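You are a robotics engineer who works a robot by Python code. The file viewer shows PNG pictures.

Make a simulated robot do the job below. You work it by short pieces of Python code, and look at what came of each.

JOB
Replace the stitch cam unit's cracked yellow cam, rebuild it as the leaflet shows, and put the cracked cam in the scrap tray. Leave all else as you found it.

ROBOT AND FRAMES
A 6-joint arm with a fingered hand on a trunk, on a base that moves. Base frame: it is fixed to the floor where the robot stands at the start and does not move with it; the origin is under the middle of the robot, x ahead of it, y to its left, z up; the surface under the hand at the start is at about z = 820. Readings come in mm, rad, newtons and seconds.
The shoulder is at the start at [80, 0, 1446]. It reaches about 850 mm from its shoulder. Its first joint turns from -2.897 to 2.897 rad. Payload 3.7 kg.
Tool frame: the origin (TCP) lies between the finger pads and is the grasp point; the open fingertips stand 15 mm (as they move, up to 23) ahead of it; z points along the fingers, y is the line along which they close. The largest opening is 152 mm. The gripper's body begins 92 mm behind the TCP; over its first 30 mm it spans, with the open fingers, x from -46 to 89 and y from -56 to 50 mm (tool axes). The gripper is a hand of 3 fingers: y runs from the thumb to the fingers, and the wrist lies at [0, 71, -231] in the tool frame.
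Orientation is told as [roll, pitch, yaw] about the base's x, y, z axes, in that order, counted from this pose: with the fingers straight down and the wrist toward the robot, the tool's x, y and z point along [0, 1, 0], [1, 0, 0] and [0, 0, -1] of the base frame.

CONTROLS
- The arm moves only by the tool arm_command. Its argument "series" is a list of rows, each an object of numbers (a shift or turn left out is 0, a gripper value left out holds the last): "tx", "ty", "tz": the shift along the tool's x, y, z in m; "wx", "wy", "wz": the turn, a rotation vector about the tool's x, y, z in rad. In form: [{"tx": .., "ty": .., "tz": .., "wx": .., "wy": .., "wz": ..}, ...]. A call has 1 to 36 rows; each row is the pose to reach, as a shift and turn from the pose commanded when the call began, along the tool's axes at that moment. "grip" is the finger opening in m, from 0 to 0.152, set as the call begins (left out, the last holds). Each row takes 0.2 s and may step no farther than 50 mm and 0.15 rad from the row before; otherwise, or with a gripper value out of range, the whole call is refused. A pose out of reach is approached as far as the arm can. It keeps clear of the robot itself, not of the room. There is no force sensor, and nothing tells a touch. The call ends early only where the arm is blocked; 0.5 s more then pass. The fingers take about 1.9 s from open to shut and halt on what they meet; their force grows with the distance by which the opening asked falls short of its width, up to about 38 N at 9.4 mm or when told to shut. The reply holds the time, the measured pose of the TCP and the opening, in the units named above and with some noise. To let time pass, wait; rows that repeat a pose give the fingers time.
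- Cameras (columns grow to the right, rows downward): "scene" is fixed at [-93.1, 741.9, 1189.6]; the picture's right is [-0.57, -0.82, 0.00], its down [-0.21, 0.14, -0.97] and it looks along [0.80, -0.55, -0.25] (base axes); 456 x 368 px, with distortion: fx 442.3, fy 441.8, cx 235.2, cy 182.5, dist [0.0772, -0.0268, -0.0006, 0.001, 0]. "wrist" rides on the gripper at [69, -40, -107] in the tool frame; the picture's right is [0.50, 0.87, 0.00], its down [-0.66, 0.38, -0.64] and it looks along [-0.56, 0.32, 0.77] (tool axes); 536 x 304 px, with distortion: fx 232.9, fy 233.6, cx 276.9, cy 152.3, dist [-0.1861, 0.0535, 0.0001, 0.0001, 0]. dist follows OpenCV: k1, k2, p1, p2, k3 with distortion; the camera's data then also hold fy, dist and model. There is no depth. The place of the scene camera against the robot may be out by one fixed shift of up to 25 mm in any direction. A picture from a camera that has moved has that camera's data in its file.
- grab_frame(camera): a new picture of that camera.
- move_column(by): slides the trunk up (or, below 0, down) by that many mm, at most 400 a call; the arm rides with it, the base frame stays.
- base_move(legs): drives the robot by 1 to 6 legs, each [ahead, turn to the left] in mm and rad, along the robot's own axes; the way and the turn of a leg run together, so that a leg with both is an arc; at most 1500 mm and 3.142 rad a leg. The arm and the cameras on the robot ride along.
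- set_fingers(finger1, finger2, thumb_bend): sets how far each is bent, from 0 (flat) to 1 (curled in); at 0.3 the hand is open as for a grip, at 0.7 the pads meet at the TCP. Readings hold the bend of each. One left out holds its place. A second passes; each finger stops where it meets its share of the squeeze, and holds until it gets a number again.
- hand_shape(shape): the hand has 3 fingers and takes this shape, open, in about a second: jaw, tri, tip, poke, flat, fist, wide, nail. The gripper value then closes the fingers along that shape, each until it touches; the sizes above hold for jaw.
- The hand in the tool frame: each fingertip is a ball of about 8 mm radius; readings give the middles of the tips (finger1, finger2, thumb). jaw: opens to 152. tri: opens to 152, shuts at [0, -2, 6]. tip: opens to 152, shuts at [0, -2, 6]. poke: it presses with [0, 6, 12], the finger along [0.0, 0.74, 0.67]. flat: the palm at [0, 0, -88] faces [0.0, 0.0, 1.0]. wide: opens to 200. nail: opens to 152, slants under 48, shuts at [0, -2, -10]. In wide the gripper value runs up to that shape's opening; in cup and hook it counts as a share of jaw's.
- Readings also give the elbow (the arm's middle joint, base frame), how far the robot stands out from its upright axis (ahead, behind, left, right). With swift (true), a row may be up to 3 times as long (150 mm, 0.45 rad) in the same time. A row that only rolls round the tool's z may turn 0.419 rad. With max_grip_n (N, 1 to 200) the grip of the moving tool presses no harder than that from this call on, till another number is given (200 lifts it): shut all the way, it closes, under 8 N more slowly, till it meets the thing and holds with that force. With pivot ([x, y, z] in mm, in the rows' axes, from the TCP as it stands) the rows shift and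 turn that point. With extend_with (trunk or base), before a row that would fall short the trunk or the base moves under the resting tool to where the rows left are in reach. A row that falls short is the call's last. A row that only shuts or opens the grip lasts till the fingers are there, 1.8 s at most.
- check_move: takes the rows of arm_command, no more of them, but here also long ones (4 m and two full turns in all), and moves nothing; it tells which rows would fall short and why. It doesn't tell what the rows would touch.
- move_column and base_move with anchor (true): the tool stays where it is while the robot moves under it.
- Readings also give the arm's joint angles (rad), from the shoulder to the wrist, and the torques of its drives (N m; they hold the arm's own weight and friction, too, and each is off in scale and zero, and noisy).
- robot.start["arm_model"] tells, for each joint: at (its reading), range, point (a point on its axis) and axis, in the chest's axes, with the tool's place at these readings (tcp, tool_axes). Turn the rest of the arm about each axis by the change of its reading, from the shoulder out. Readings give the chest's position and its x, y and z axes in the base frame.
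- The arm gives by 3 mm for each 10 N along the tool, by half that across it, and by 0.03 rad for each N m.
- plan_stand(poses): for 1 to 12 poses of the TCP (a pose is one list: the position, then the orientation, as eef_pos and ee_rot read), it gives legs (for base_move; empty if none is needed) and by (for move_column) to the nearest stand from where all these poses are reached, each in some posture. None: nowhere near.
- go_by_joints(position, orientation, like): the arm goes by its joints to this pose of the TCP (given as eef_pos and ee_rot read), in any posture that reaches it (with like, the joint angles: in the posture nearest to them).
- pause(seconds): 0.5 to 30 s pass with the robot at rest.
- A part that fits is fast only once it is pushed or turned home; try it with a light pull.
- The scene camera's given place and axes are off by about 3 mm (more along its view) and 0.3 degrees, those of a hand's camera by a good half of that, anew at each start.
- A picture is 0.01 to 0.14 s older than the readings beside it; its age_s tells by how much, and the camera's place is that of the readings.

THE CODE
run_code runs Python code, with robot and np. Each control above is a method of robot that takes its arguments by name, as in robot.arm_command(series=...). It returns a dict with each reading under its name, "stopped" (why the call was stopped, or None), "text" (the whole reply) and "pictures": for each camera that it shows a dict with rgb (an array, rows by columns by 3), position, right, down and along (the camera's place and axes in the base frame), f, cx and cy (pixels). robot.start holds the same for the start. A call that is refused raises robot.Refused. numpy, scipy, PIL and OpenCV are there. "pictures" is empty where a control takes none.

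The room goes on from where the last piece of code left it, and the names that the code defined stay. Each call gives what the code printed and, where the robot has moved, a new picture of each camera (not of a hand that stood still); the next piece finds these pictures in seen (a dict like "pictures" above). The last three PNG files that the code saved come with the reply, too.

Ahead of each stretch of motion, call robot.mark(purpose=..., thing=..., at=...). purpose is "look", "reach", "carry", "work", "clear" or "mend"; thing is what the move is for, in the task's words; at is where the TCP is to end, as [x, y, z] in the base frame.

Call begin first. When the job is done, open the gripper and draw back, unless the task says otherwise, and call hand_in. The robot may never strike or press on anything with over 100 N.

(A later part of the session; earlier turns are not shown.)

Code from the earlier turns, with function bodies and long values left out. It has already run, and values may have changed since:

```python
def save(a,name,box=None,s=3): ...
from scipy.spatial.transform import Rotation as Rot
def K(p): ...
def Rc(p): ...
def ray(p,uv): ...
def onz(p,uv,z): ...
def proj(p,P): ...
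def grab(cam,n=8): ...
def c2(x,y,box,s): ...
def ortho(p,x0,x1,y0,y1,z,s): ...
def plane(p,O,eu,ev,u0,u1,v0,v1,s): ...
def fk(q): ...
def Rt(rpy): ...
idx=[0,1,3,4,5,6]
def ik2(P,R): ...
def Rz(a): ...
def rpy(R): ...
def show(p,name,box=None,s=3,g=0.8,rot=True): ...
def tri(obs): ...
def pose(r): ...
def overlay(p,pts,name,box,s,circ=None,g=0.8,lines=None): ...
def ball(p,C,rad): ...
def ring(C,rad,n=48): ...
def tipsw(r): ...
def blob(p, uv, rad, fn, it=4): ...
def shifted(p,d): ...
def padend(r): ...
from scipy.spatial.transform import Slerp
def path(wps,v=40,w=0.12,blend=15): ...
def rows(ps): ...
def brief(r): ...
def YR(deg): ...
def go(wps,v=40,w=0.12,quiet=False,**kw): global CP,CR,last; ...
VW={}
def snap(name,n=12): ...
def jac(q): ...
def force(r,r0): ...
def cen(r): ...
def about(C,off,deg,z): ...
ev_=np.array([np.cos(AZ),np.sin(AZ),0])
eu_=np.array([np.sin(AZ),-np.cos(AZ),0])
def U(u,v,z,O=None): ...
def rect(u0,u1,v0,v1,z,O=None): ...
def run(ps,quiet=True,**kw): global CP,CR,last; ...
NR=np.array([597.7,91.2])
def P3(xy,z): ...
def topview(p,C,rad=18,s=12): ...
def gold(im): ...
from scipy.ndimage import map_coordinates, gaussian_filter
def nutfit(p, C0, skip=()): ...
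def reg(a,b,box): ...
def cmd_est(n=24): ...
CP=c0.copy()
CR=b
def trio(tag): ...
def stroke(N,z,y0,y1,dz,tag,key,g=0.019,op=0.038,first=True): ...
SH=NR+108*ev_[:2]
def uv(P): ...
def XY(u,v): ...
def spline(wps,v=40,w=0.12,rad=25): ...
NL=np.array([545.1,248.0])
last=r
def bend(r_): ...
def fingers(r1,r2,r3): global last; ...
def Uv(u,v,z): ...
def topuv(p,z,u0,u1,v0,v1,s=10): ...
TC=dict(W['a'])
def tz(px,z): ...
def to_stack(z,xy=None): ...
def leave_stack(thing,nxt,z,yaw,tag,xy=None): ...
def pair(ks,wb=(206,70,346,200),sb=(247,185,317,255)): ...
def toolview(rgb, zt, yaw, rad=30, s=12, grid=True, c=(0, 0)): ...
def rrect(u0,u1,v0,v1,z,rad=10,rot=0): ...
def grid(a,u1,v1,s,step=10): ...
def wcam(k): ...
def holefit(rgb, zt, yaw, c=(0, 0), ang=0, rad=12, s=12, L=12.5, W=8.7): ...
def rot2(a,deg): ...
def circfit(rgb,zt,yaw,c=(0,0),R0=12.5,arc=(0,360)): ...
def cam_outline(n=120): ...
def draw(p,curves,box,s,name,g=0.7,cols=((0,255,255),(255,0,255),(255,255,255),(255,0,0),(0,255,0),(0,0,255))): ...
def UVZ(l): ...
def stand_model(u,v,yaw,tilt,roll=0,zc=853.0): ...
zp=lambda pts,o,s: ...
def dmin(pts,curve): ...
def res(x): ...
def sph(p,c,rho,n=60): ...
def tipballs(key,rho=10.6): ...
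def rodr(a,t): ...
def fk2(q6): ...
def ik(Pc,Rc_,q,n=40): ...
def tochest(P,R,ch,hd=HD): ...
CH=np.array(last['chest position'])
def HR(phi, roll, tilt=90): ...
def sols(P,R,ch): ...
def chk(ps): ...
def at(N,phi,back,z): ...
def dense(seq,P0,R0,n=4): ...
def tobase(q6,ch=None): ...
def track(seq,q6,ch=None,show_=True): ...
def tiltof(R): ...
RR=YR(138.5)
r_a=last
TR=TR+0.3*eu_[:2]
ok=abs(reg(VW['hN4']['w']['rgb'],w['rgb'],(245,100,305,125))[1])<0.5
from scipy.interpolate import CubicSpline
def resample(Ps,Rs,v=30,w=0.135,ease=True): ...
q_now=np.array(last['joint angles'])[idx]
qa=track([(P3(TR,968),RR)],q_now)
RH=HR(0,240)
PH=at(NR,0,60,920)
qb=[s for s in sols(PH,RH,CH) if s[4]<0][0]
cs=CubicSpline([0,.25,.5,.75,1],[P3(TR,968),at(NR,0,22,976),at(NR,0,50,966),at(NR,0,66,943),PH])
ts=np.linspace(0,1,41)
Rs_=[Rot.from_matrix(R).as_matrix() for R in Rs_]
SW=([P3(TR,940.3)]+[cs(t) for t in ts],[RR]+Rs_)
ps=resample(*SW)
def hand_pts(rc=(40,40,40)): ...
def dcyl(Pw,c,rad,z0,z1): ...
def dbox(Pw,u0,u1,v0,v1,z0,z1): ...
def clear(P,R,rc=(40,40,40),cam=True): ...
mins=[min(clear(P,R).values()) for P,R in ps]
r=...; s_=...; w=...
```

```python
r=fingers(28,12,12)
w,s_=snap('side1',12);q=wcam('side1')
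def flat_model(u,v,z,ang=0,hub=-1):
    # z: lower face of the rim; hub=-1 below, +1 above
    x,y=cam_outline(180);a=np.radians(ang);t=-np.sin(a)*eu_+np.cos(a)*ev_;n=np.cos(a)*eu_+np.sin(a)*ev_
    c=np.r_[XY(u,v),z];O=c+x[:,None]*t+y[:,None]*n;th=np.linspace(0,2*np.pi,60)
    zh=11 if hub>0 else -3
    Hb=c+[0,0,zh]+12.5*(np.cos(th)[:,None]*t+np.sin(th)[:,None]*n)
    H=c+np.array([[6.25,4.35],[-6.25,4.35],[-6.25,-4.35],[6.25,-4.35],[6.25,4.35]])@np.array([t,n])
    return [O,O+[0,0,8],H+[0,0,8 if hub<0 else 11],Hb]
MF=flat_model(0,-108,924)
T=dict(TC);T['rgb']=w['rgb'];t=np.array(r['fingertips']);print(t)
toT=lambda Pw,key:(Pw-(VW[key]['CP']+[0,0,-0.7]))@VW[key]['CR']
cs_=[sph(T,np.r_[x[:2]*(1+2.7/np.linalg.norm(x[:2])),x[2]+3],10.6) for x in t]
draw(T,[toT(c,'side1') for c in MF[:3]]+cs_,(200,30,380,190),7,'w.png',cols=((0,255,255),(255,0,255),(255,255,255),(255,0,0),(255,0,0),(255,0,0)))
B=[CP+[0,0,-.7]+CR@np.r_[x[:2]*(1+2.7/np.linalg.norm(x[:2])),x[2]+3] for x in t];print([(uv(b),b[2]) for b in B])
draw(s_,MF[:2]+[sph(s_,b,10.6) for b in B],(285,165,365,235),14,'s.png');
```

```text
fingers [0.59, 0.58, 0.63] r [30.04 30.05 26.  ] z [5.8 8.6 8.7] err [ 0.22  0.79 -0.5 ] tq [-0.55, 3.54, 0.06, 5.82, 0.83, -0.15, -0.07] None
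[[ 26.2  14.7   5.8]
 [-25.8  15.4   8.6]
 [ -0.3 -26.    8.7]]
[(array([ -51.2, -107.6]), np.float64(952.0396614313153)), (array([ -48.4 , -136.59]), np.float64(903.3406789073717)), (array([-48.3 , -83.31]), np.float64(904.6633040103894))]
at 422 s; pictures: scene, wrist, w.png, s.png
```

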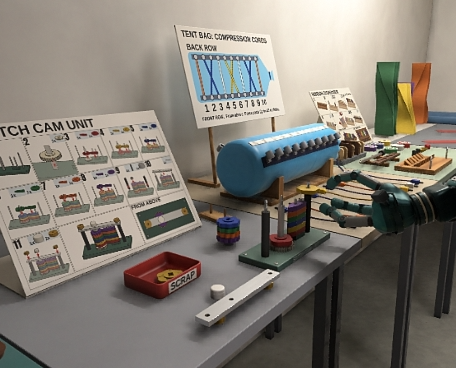

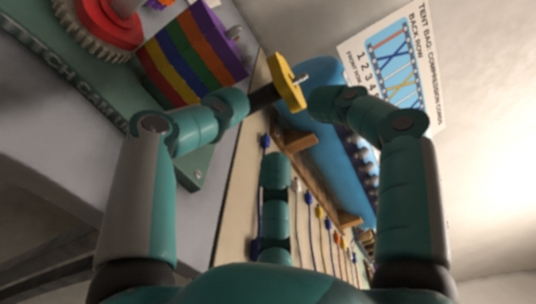

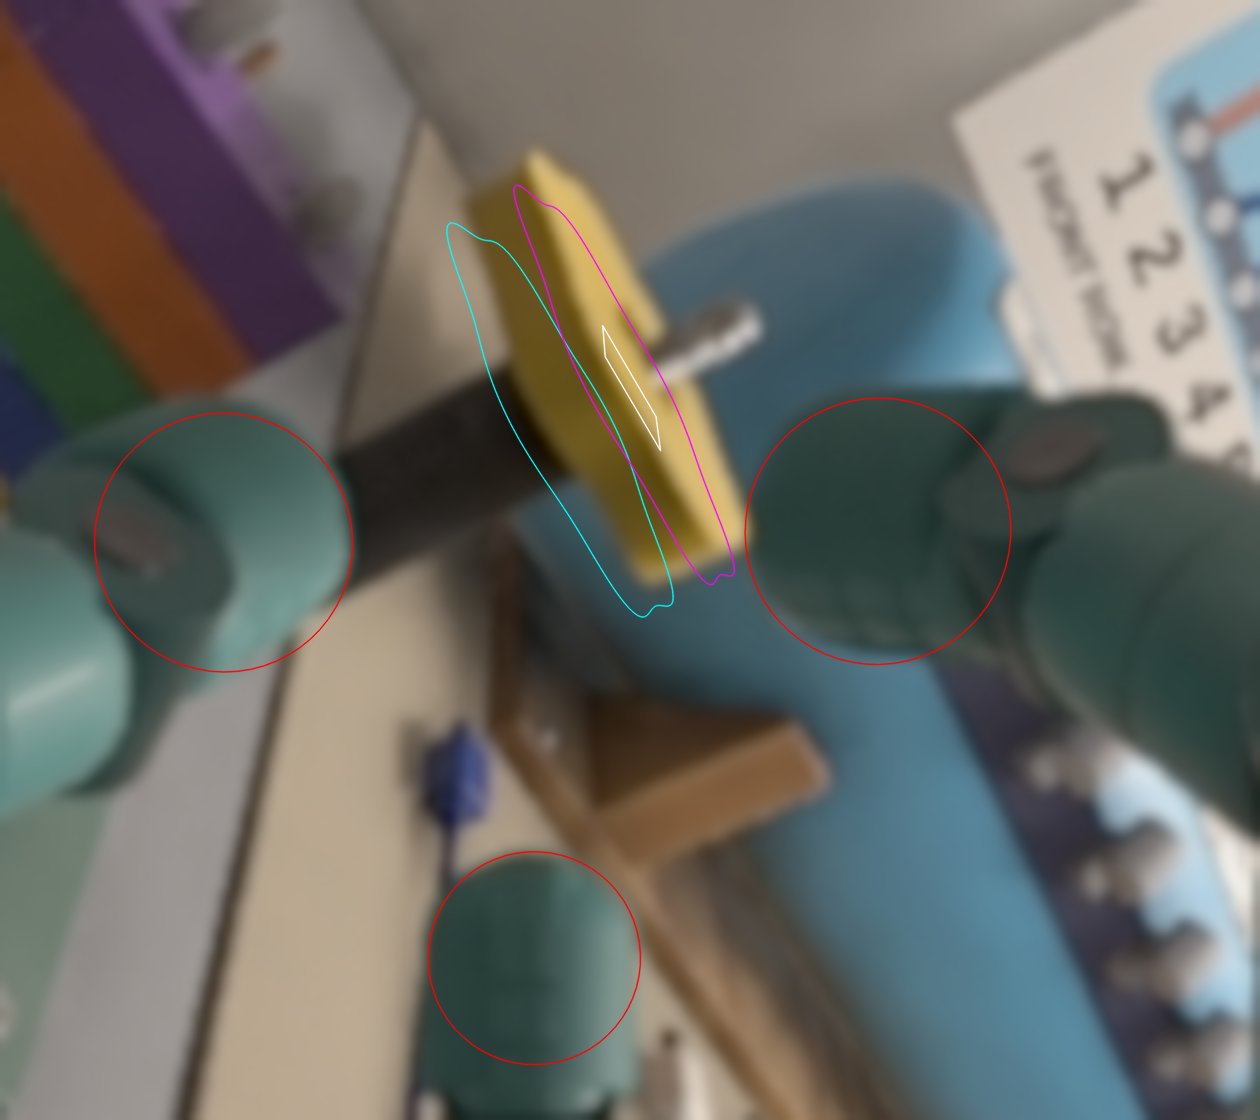

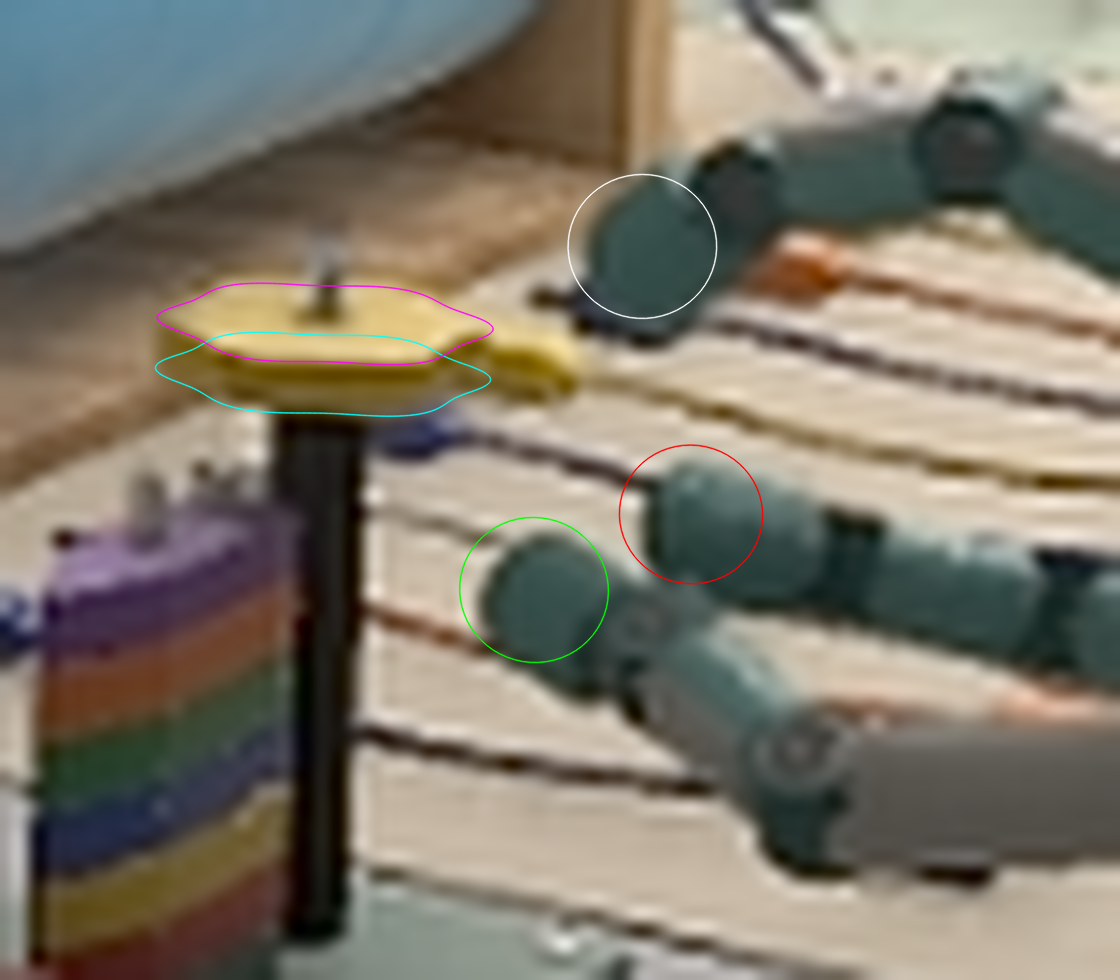

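```python
g=robot.grab_frame(camera='wrist');print({k:v for k,v in g.items() if k in('t','bend','fingertips','gripper_width','shape')});print(last['text'][:600])
def edgefit(p,curvefun,x0,steps,w=0.8):
    # curvefun(x) -> list of (points3d); maximises colour contrast across the curves
    from scipy.optimize import minimize
    rgb=p['rgb'].astype(float)
    def sc(x):
        tot=[]
        for c in curvefun(x):
            u_=proj(p,c);d=np.gradient(u_,axis=0);n=np.c_[d[:,1],-d[:,0]];n/=np.linalg.norm(n,axis=1,keepdims=True)+1e-9
            S=lambda a:np.stack([map_coordinates(rgb[...,k],[a[:,1],a[:,0]],order=1) for k in range(3)],-1)
            tot.append(np.sqrt(np.linalg.norm(S(u_+w*n)-S(u_-w*n),axis=1)+1))
        return -np.concatenate(tot).mean()
    x0=np.array(x0,float);o=minimize(sc,x0,method='Nelder-Mead',options=dict(initial_simplex=np.vstack([x0,x0+np.diag(steps)]),xatol=.01,fatol=1e-4,maxiter=2000))
    return o.x,o.fun
T=dict(TC);T['rgb']=VW['side1']['w']['rgb']
def cf(x):
    M_=flat_model(x[0],x[1],x[2],x[3]);O=M_[0];near=np.array([np.dot(p[:2]-XY(x[0],x[1]),(-.93*eu_+.36*ev_)[:2])>2 for p in O]);i=np.where(near)[0]
    return [toT(M_[1],'side1'),toT(O[i],'side1')]
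for x0 in ([3,-108,926,0],[1,-106,926,0],[5,-110,926,0]):
    x,f=edgefit(T,cf,x0,[1,1,1,3]);print(x,f)
MF=flat_model(*x)
draw(T,[toT(c,'side1') for c in MF[:3]]+[toT(UVZ([(x[0],x[1],830),(x[0],x[1],x[2]+17)]),'side1')],(230,30,340,140),10,'w.png');
```

```text
{}
t: 422.1
eef_pos: [541.1, 72.7, 919.5]
ee_rot: [1.571, -0.526, -1.239]
gripper_width: 33.5
shape: fingers
bend: [0.59, 0.58, 0.63]
fingertips: [[26.2, 14.7, 5.8], [-25.8, 15.4, 8.6], [-0.3, -26.0, 8.7]]
joint angles: [0.82, -0.274, 0.0, 1.744, 1.251, -1.45, -0.483]
joint torques: [-0.55, 3.54, 0.06, 5.82, 0.83, -0.15, -0.07]
elbow: [117.7, 67.5, 1013.8]
trunk travel left (down, up): [-712.0, 128.0]
robot x, y, heading: [90.7, 11.8, 0.294]
stands out: [465.0, 268.0, 304.0, 304.0]
chest position: [92.7, 14.2, 1354.4]
chest axes: [[0.9548, 0.2972, 0.0], [-0.2972, 0.9548, 0.0], [0.0, 0.0, 1.0]]
[   1.5  -106.37  926.82    0.36] -8.4459004844588
[   1.48 -106.36  926.81   -0.23] -8.467850177887176
[   1.6  -106.35  926.82    1.61] -8.44128745824475
at 422 s; pictures: w.png
```

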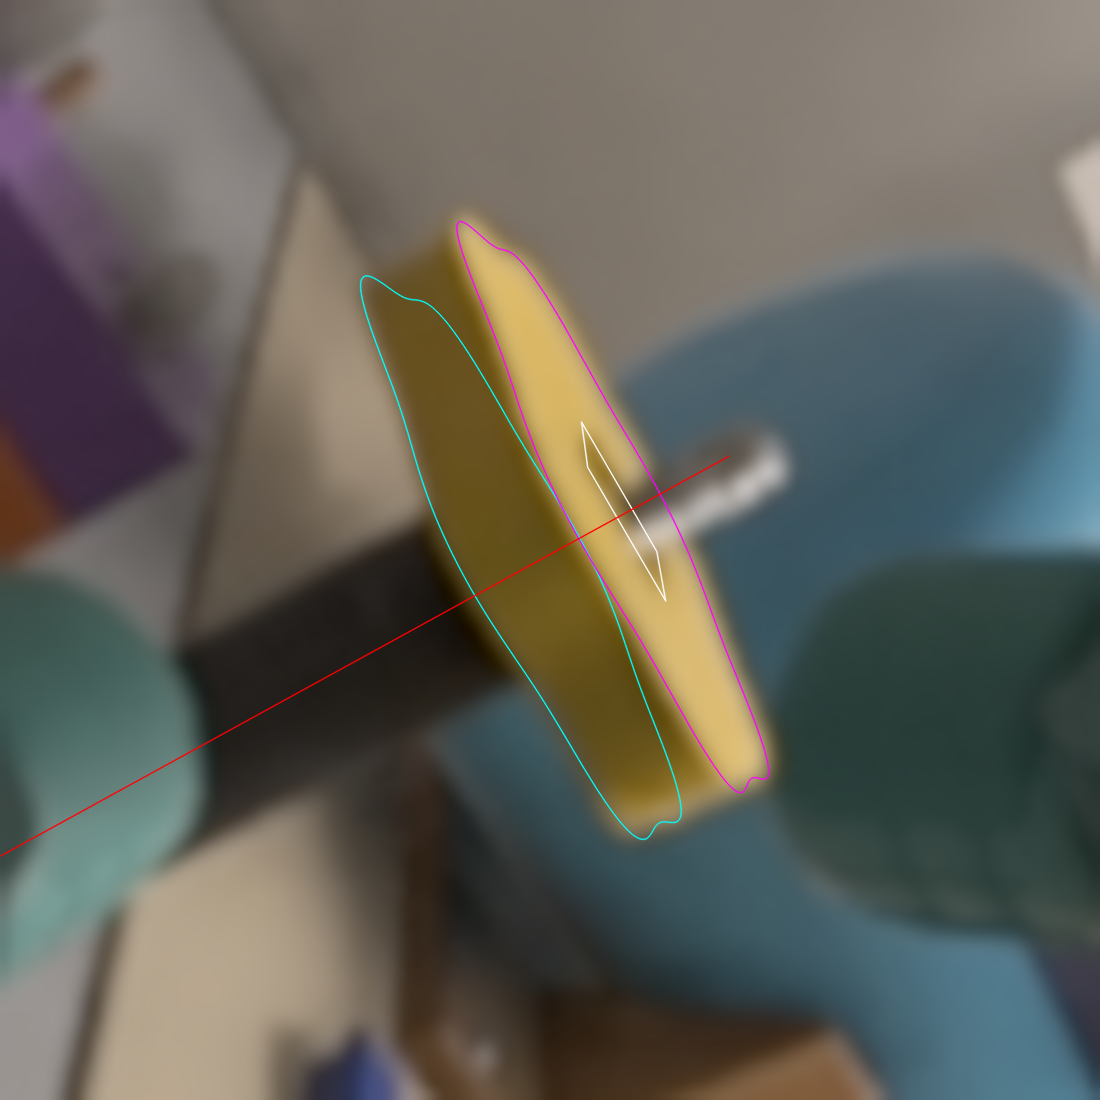

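```python
NC=XY(1.5,-106.4)
r=run(spline([(at(NC,0,50,921.4),RH,6)]),quiet=False,max_grip_n=30)
r=fingers(28,12,12)
w,s_=snap('side2',12)
def side_view(key,MF,extra=[]):
    T=dict(TC);T['rgb']=VW[key]['w']['rgb'];t=np.array(VW[key]['r']['fingertips'])
    Bt=[np.r_[x[:2]*(1+2.7/np.linalg.norm(x[:2])),x[2]+3] for x in t]
    draw(T,[toT(c,key) for c in MF[:3]]+[sph(T,b,10.6) for b in Bt],(205,45,365,185),7,'w.png',cols=((0,255,255),(255,0,255),(255,255,255),(255,0,0),(255,0,0),(255,0,0)))
    B=[VW[key]['CP']+[0,0,-.7]+VW[key]['CR']@b for b in Bt];print([(uv(b),round(b[2],1)) for b in B]);return T
side_view('side2',MF);show(s_,'s.png',(285,165,365,235),14)
```

```text
t 423.0 stop None eef [550.8, 78.0, 920.6] err [-0.46  0.87 -0.8 ] rot [1.571, -0.526, -1.239] w 24.0 
  tips [[26.2, 14.7, 5.8], [-13.9, 7.1, 7.2], [0.3, -14.5, 6.6]] 
  tq [-1.22, 4.92, 0.41, 5.49, 0.81, 0.02, -0.2] q [0.77, -0.253, 0.0, 1.735, 1.251, -1.407, -0.457]
fingers [0.59, 0.67, 0.67] r [30.04 15.61 14.5 ] z [5.8 7.2 6.6] err [-0.66  0.87 -0.8 ] tq [-0.78, 4.27, 0.03, 5.69, 0.79, -0.05, -0.17] None
[(array([ -39.7, -106. ]), np.float64(953.4)), (array([ -38.3 , -121.76]), np.float64(910.7)), (array([-38.9 , -91.33]), np.float64(912.4))]
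at 424 s; pictures: scene, wrist, w.png, s.png
```

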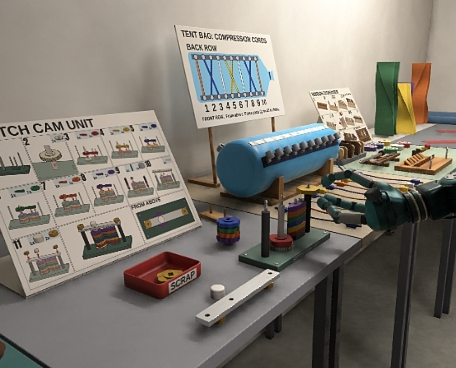

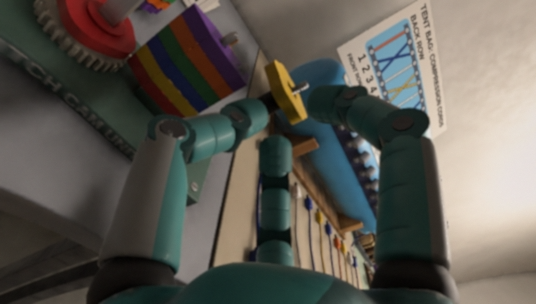

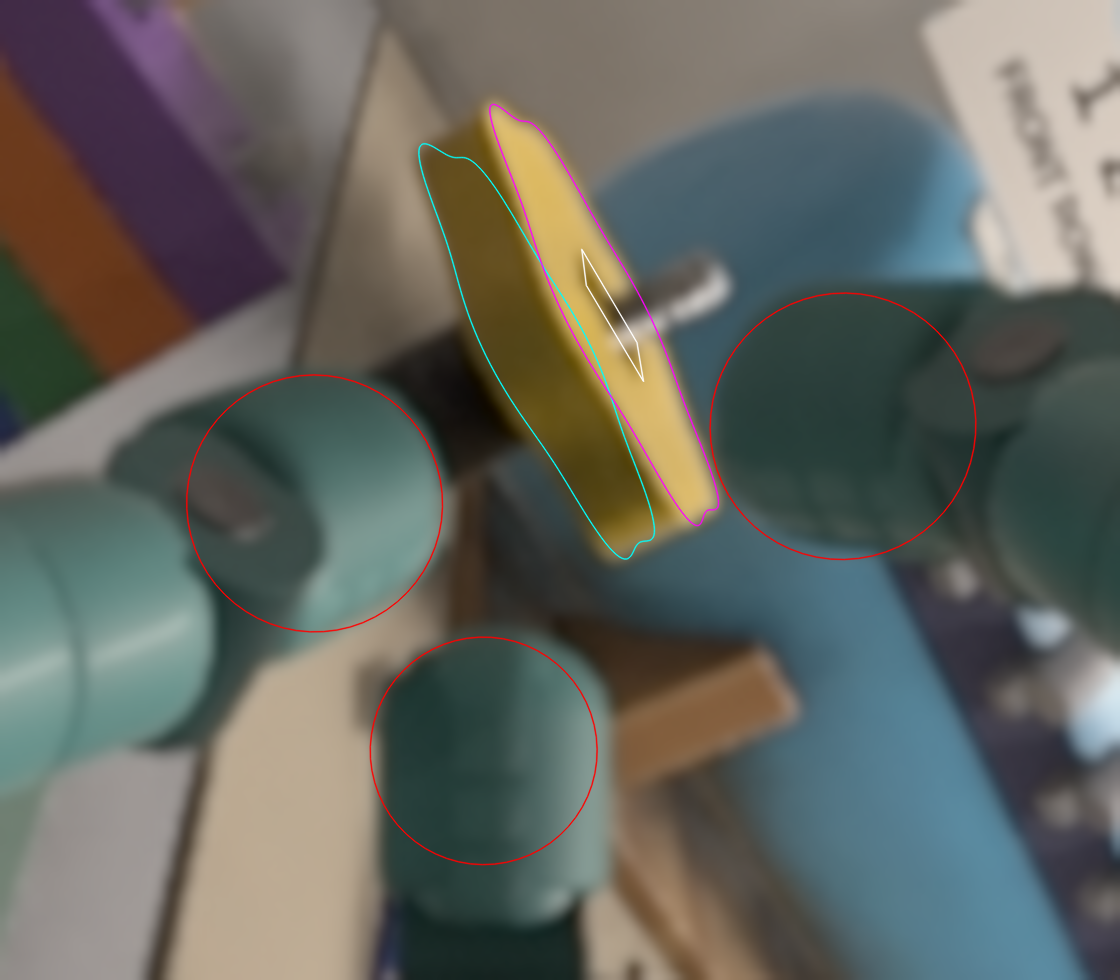

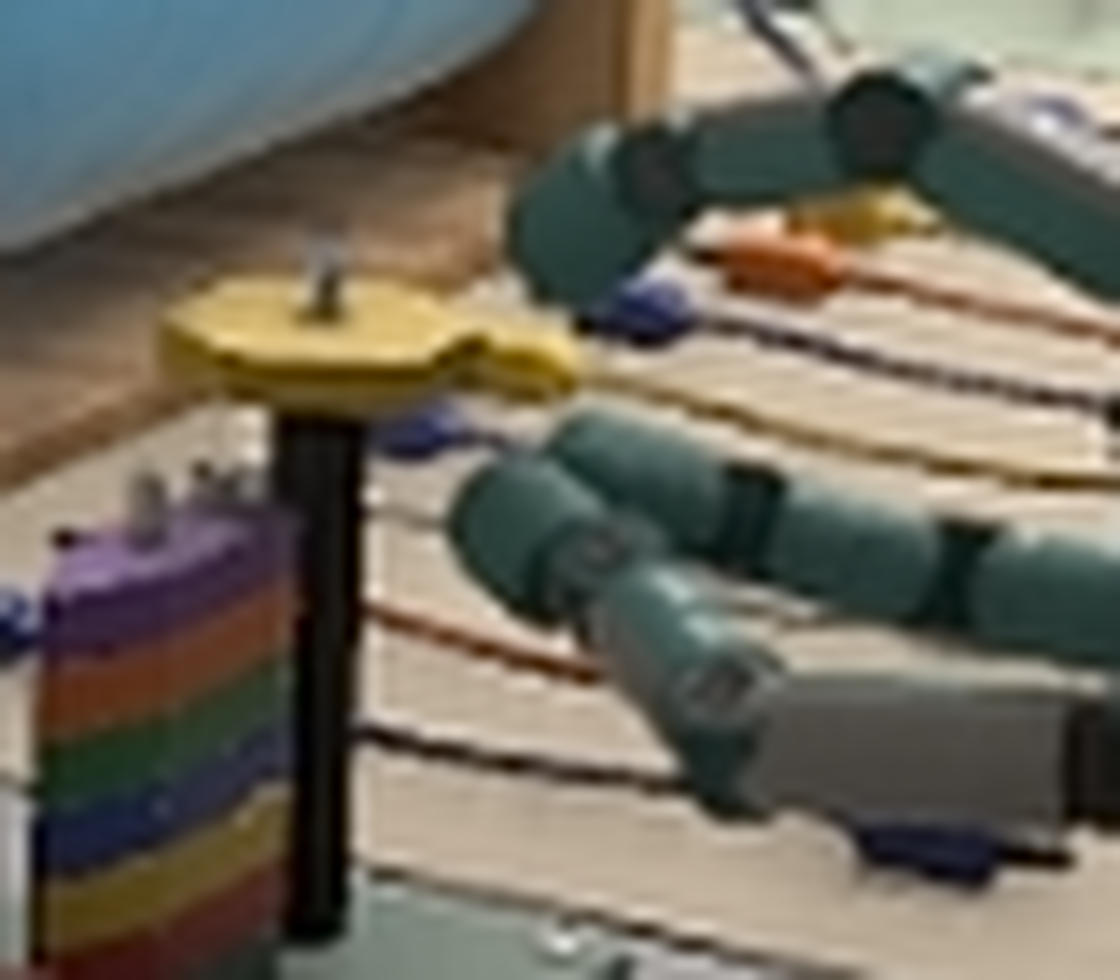

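```python
r_a=last
r=run(spline([(at(NC,0,34,922.3),RH,6),(at(NC,0,26,922.6),RH,4),(at(NC,0,25.7,924.8),RH,2)],rad=3),quiet=False)
print('F',force(r,r_a))
w,s_=snap('side3',12)
T=side_view('side3',MF);show(s_,'s.png',(285,165,365,235),14)
```

```text
t 425.6 stop None eef [574.1, 84.9, 925.1] err [-0.17 -0.04  0.3 ] rot [1.571, -0.526, -1.239] w 24.0 
  tips [[26.2, 14.7, 5.8], [-13.9, 7.1, 7.2], [0.3, -14.5, 6.6]] 
  tq [-0.2, 5.75, 0.23, 6.12, 0.78, -0.07, -0.19] q [0.696, -0.206, 0.0, 1.707, 1.25, -1.342, -0.415]
F [1.84 0.63 0.24]
[(array([ -15.4, -106. ]), np.float64(956.8)), (array([ -14.  , -121.76]), np.float64(914.1)), (array([-14.6 , -91.33]), np.float64(915.8))]
at 426 s; pictures: scene, wrist, w.png, s.png
```

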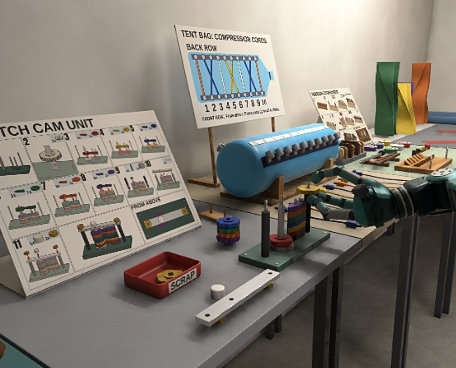

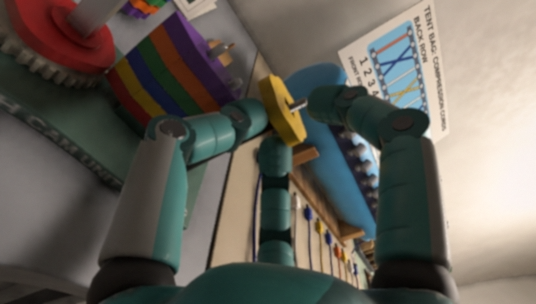

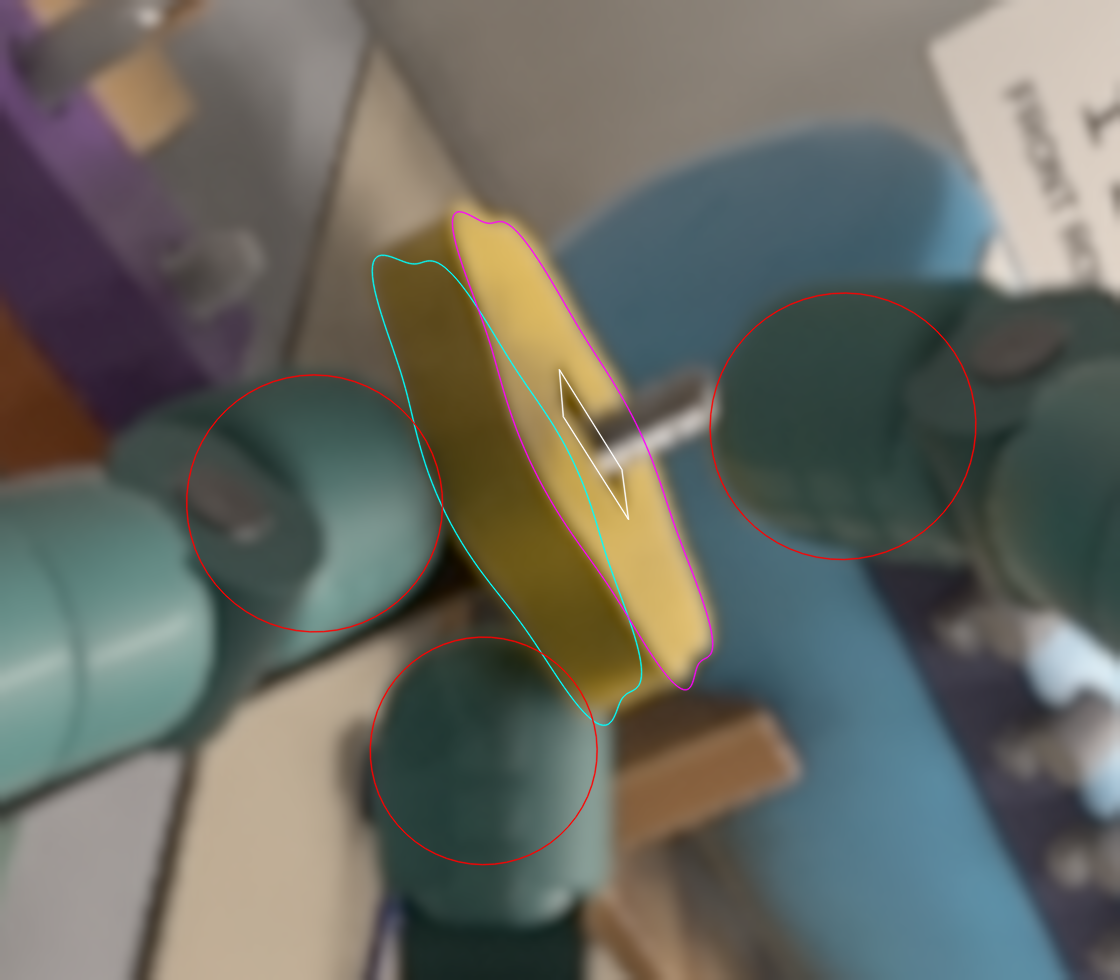

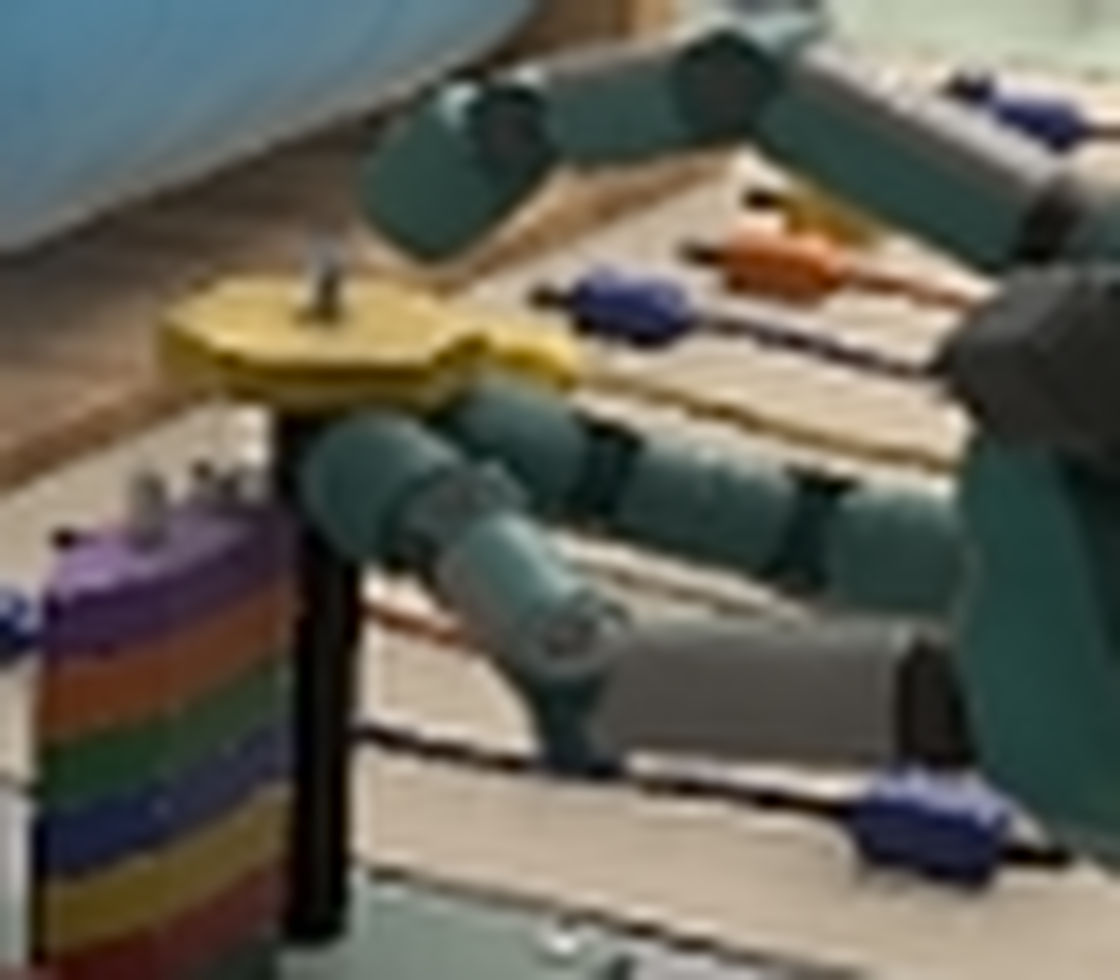

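```python
r_b=last
r=fingers(11,10,11)
print('F',force(r,r_b))
w,s_=snap('side4',12)
T=side_view('side4',MF);show(s_,'s.png',(285,165,365,235),14)
```

```text
fingers [0.66, 0.69, 0.67] r [14.65 11.72 13.31] z [7.7 5.5 5.3] err [-0.27 -0.44 -0.7 ] tq [-0.66, 4.63, -0.01, 5.22, 0.5, 0.03, 0.0] None
F [ 0.27 -0.13 -1.99]
[(array([ -13.5 , -106.37]), np.float64(941.4)), (array([ -15.7, -118.7]), np.float64(916.6)), (array([-15.9 , -92.24]), np.float64(916.6))]
at 427 s; pictures: scene, wrist, w.png, s.png
```

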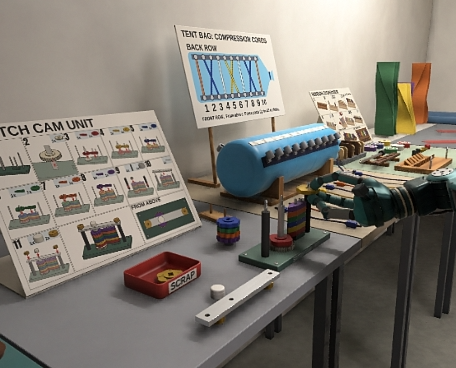

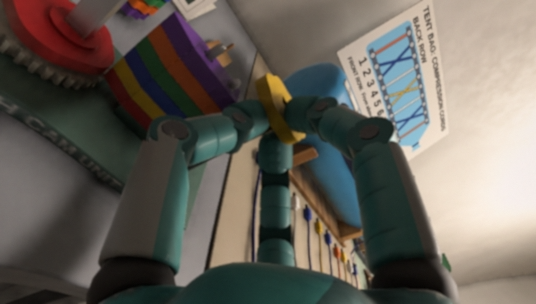

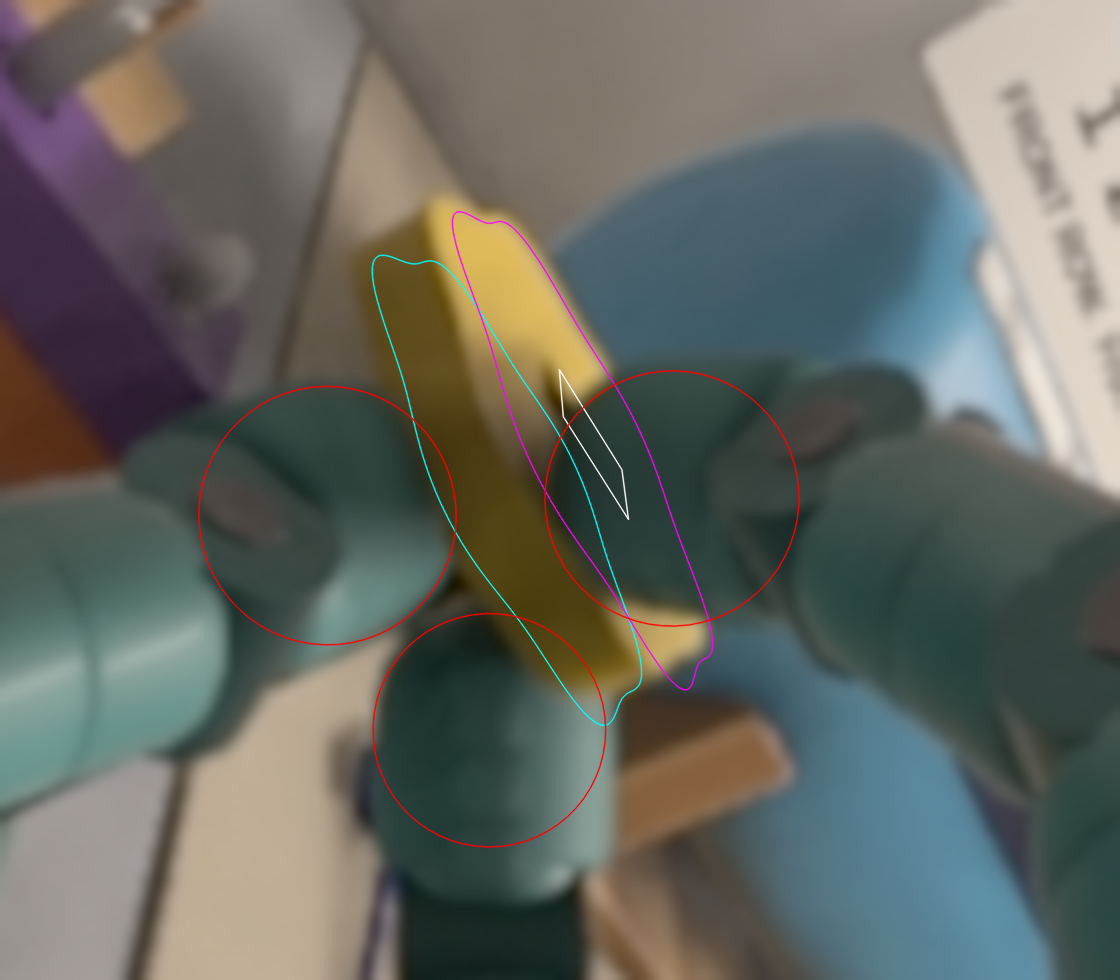

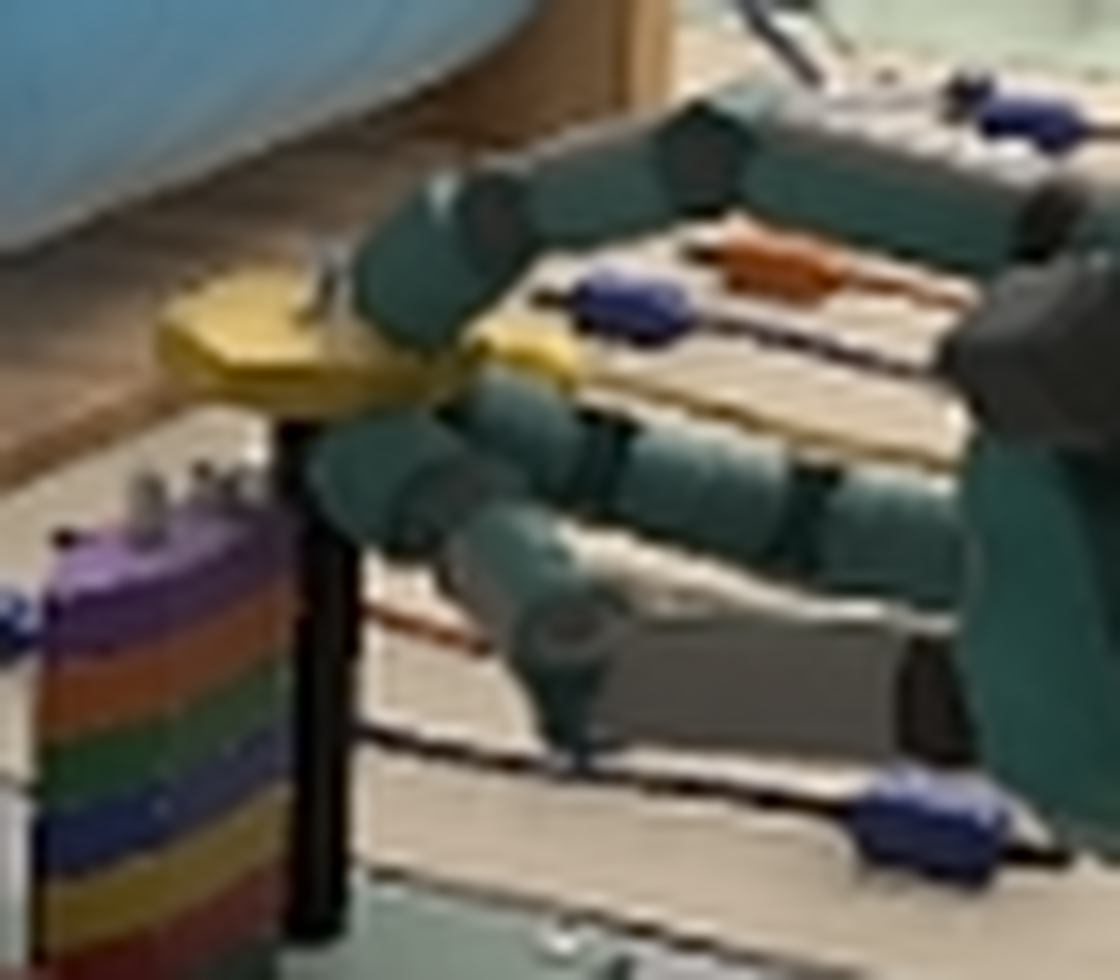

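```python
r=run(spline([(at(NC,0,25.7,932),RH,2.5)]),quiet=False)
w,s_=snap('side5',12)
def hand_model(x):
    # cam in the frame of the pick pose (u,v,z relative to TCP; hub down): centre of the rim's mid-plane, pitch, roll, spin
    R=Rot.from_euler('yxz',x[3:6],degrees=True).as_matrix();xx,yy=cam_outline(180);th=np.linspace(0,2*np.pi,60)
    loc=[np.c_[yy,xx,np.full(180,-4.)],np.c_[yy,xx,np.full(180,4.)],np.array([[4.35,6.25,4],[4.35,-6.25,4],[-4.35,-6.25,4],[-4.35,6.25,4],[4.35,6.25,4]]),np.c_[12.5*np.cos(th),12.5*np.sin(th),np.full(60,-7.)]]
    E=np.array([eu_,ev_,[0,0,1]])
    return [((c@R.T+x[:3])@E)@RH for c in loc]
def hm_curves(x,T):
    M_=hand_model(x);th=np.degrees(np.linspace(0,2*np.pi,180))
    # angle 0 = +v, 90 = +u, 270 = -u (toward the hand)
    i1=np.where((th>262)&(th<359))[0];i2=np.where((th>0)&(th<110))[0];i3=np.where((th>175)&(th<255))[0];i4=np.where((th>205)&(th<359))[0]
    return [M_[1][i1],M_[1][i2],M_[1][i3],M_[0][i4]]
T=dict(TC);T['rgb']=w['rgb']
for x0 in([25.7,0,5.5,0,0,0],[25.7,0,4.5,-5,0,0],[25.7,0,3,5,0,0]):
    x,f=edgefit(T,lambda x:hm_curves(np.r_[x,0],T),x0[:5],[1,1,1,3,3]);print(x,f)
    if x0[3]==0 or f<fb: xb,fb=np.r_[x,0],f
draw(T,hand_model(xb)[:3],(225,55,335,165),10,'w.png');show(s_,'s.png',(285,165,365,235),14)
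```

```text
t 427.8 stop None eef [572.8, 85.0, 930.2] err [-1.47  0.06 -1.8 ] rot [1.571, -0.526, -1.237] w 8.1 
  tips [[11.8, 7.9, 7.1], [-10.3, 5.6, 5.5], [-0.1, -11.8, 5.9]] 
  tq [-0.44, 5.12, -0.3, 6.34, 0.88, 0.14, -0.14] q [0.696, -0.211, 0.0, 1.737, 1.244, -1.351, -0.391]
[27.25  1.19  4.38  1.18 -1.41] -6.6496205543529845
[27.24  1.2   4.39  1.18 -1.4 ] -6.649611384884594
[27.24  1.2   4.39  1.19 -1.4 ] -6.649603506736389
at 428 s; pictures: scene, wrist, w.png, s.png
```

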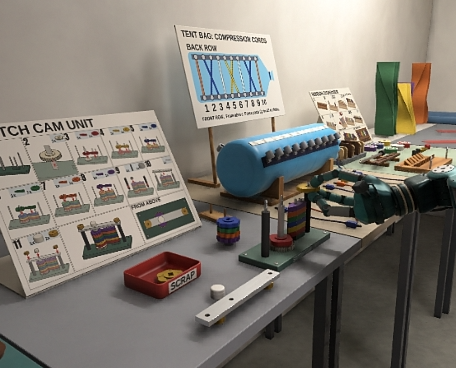

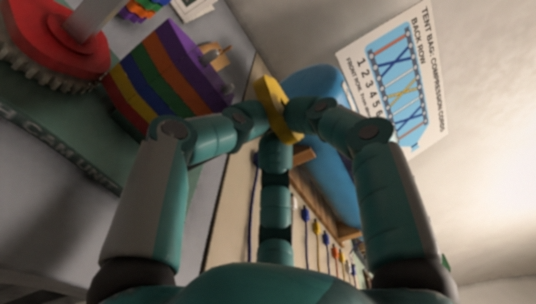

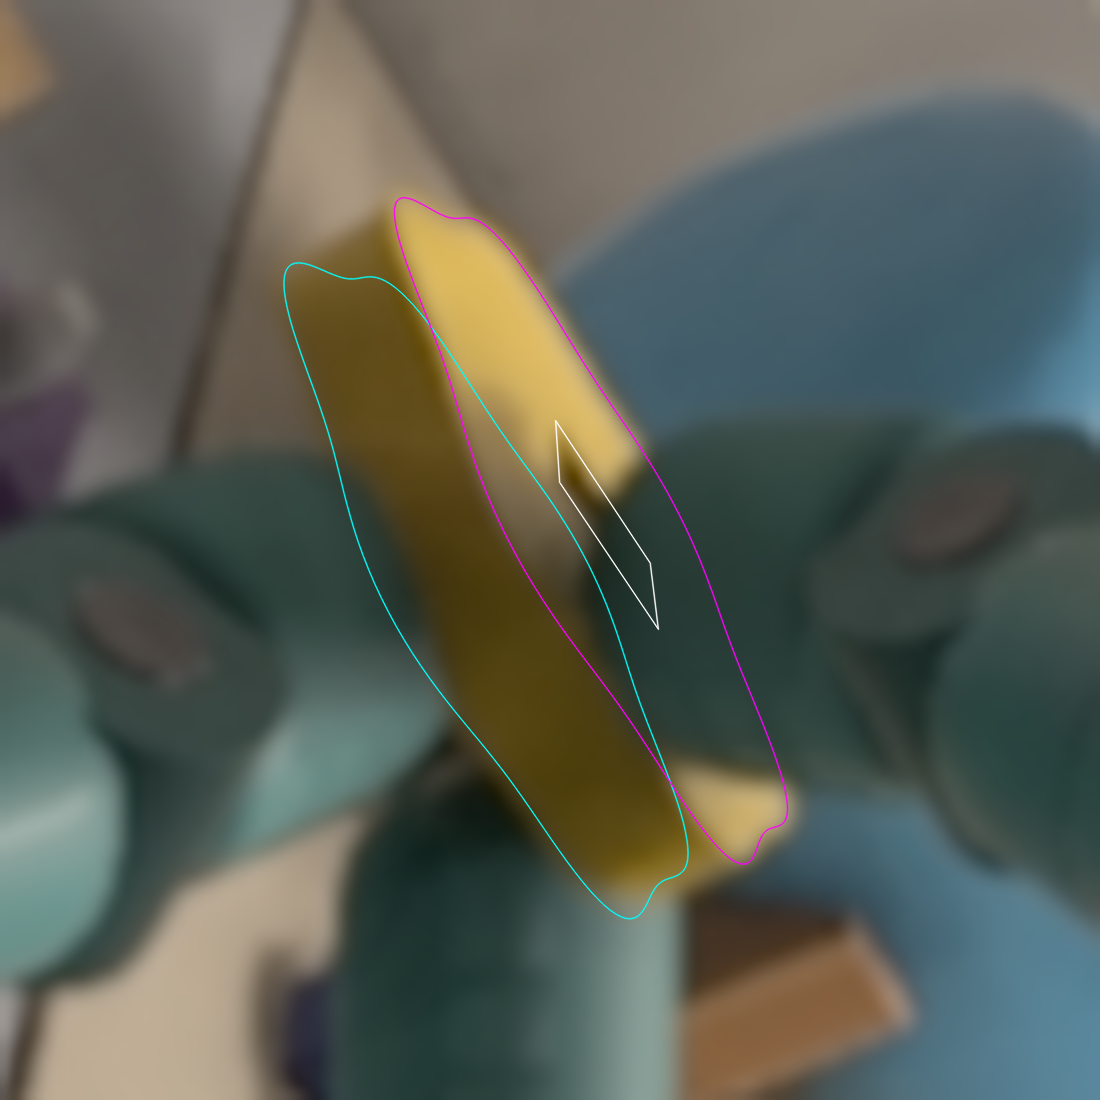

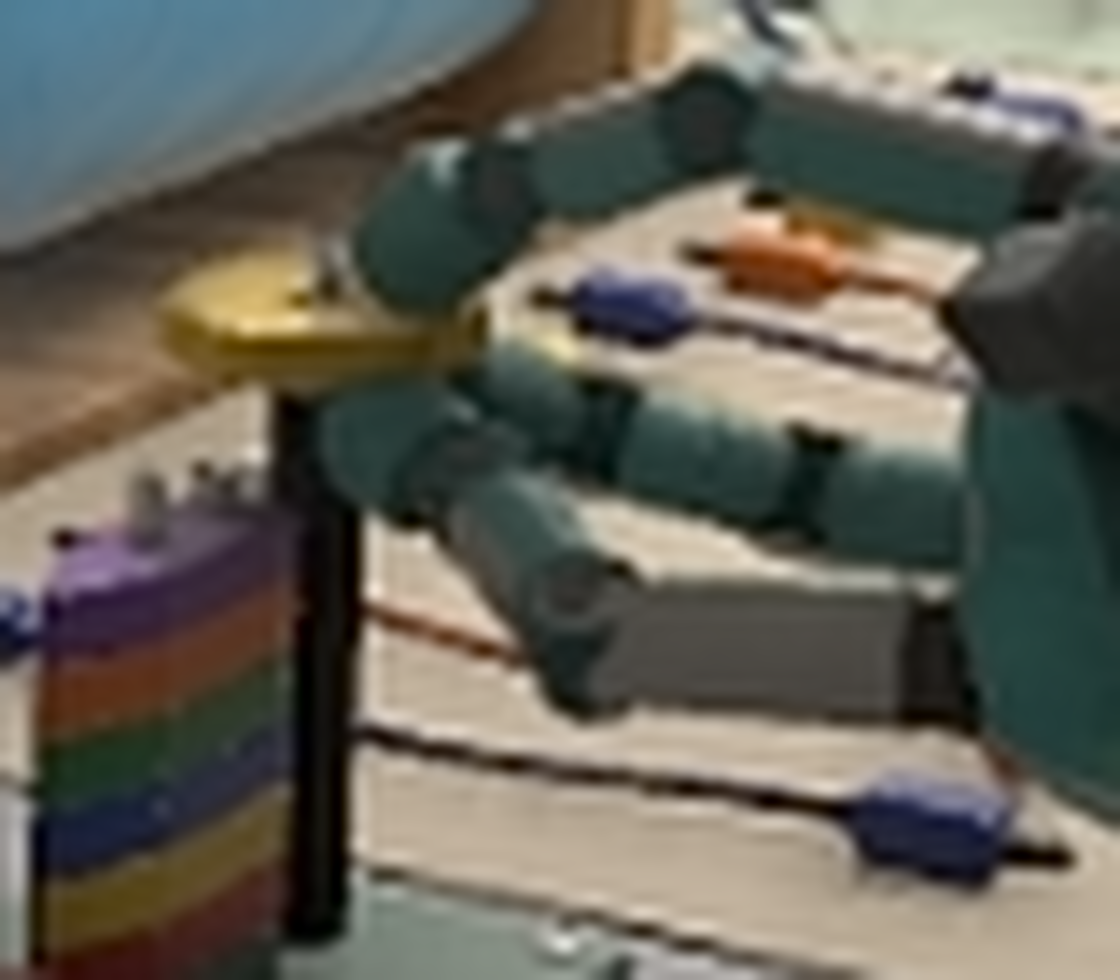

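```python
r=run(spline([(at(NC,0,26.5,942),RH,2)]),quiet=False)
w,s_=snap('side6',12)
T=dict(TC);T['rgb']=w['rgb']
x,f=edgefit(T,lambda x:hm_curves(np.r_[x,0],T),xb[:5],[.5,.5,.5,2,2]);print(x,f)
print(reg(VW['side5']['w']['rgb'],w['rgb'],(262,82,281,118)))
save(np.hstack([VW[k]['w']['rgb'][60:160,235:325] for k in('side5','side6')])*1.4,'w.png',None,8)
CAMX=np.r_[x,0]
# the roll
seq_P=[CP.copy(),at(NC,0,26.5,966)];seq_R=[CR,RH]
R60=HR(0,60)
for t in np.arange(1,25)/24:
    sm=t
    seq_P.append(at(NC+(SH-NC)*sm,0,27-42*np.sin(np.pi*t),970+16*np.sin(np.pi*t)**.7 if t<1 else 970));seq_R.append(HR(0,240-180*t))
ps=resample(seq_P,seq_R,v=14,w=0.125);print(len(ps),chk(ps));track(ps[::3]+ps[-1:],np.array(last['joint angles'])[idx]);
def clear2(P,R):
    Pw=P+[0,0,-3]+np.vstack([hand_pts((15,14,14))])@R.T;Cw=P+[0,0,-3]+np.vstack(hand_model(CAMX))@R.T
    f=lambda Pw:min(dcyl(Pw,NR,2.5,830,943).min(),dcyl(Pw,NL,2.5,830,943).min(),dcyl(Pw,SH,2.5,830,943).min(),dbox(Pw,-9,9,-86,-24,830,916).min())
    return round(f(Pw)-10.6),round(f(Cw[::5]))
print([clear2(P,R) for P,R in ps])
```

```text
t 429.5 stop None eef [573.2, 83.5, 941.6] err [-0.31 -1.18 -0.4 ] rot [1.571, -0.528, -1.239] w 8.4 
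  tips [[13.0, 7.5, 5.8], [-9.2, 5.2, 7.4], [0.1, -11.5, 7.2]] 
  tq [-0.34, 5.08, 0.33, 6.18, 0.85, 0.14, -0.24] q [0.702, -0.216, 0.0, 1.784, 1.236, -1.37, -0.354]
[27.19  1.23  7.65 -8.06 -1.06] -6.692645697752525
[ 2.44 -0.94  1.06 -0.08]
29 None
[ -25. -106.] 947 [ 0.69 -0.22  1.8   1.23 -1.36 -0.33] True elbow [  49.   25. -341.] wrist [ 251. -142. -372.]
[ -18. -100.] 975 [ 0.62 -0.23  1.96  1.07 -1.32 -0.28] True elbow [  44.   26. -340.] wrist [ 258. -128. -333.]
[ -4. -88.] 980 [ 0.46 -0.25  2.05  0.75 -1.17 -0.32] True elbow [  36.   22. -340.] wrist [ 271.  -95. -312.]
[  8. -75.] 984 [ 0.28 -0.25  2.1   0.36 -1.04 -0.29] True elbow [  30.   14. -339.] wrist [ 281.  -57. -301.]
[ 14. -63.] 986 [ 0.09 -0.26  2.11 -0.08 -0.96 -0.22] True elbow [  27.    5. -339.] wrist [ 287.  -19. -300.]
[ 15. -50.] 986 [-0.08 -0.26  2.07 -0.54 -0.93 -0.11] True elbow [  26.   -4. -339.] wrist [ 287.   17. -311.]
[ 11. -38.] 985 [-0.23 -0.27  2.   -0.98 -0.96 -0.03] True elbow [  25.  -13. -338.] wrist [ 282.   47. -330.]
[  2. -25.] 982 [-0.35 -0.27  1.91 -1.37 -1.03  0.01] True elbow [  25.  -20. -338.] wrist [ 272.   70. -357.]
[-11. -13.] 978 [-0.43 -0.28  1.8  -1.7  -1.11 -0.  ] True elbow [  24.  -26. -337.] wrist [ 259.   83. -387.]
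[-26.  -1.] 971 [-0.48 -0.29  1.69 -1.99 -1.19 -0.06] True elbow [  22.  -30. -337.] wrist [ 245.   87. -417.]
[-27.  -0.] 970 [-0.49 -0.3   1.68 -2.01 -1.19 -0.06] True elbow [  22.  -31. -337.] wrist [ 243.   87. -420.]
[(6, 6), (7, 14), (12, 24), (15, 28), (17, 32), (20, 35), (22, 39), (23, 42), (23, 46), (21, 49), (21, 51), (21, 51), (21, 52), (22, 52), (24, 51), (27, 50), (25, 48), (20, 46), (16, 44), (13, 41), (11, 37), (8, 34), (6, 31), (6, 28), (6, 26), (6, 24), (6, 19), (7, 15), (7, 13)]
at 429 s; pictures: scene, wrist, w.png
```

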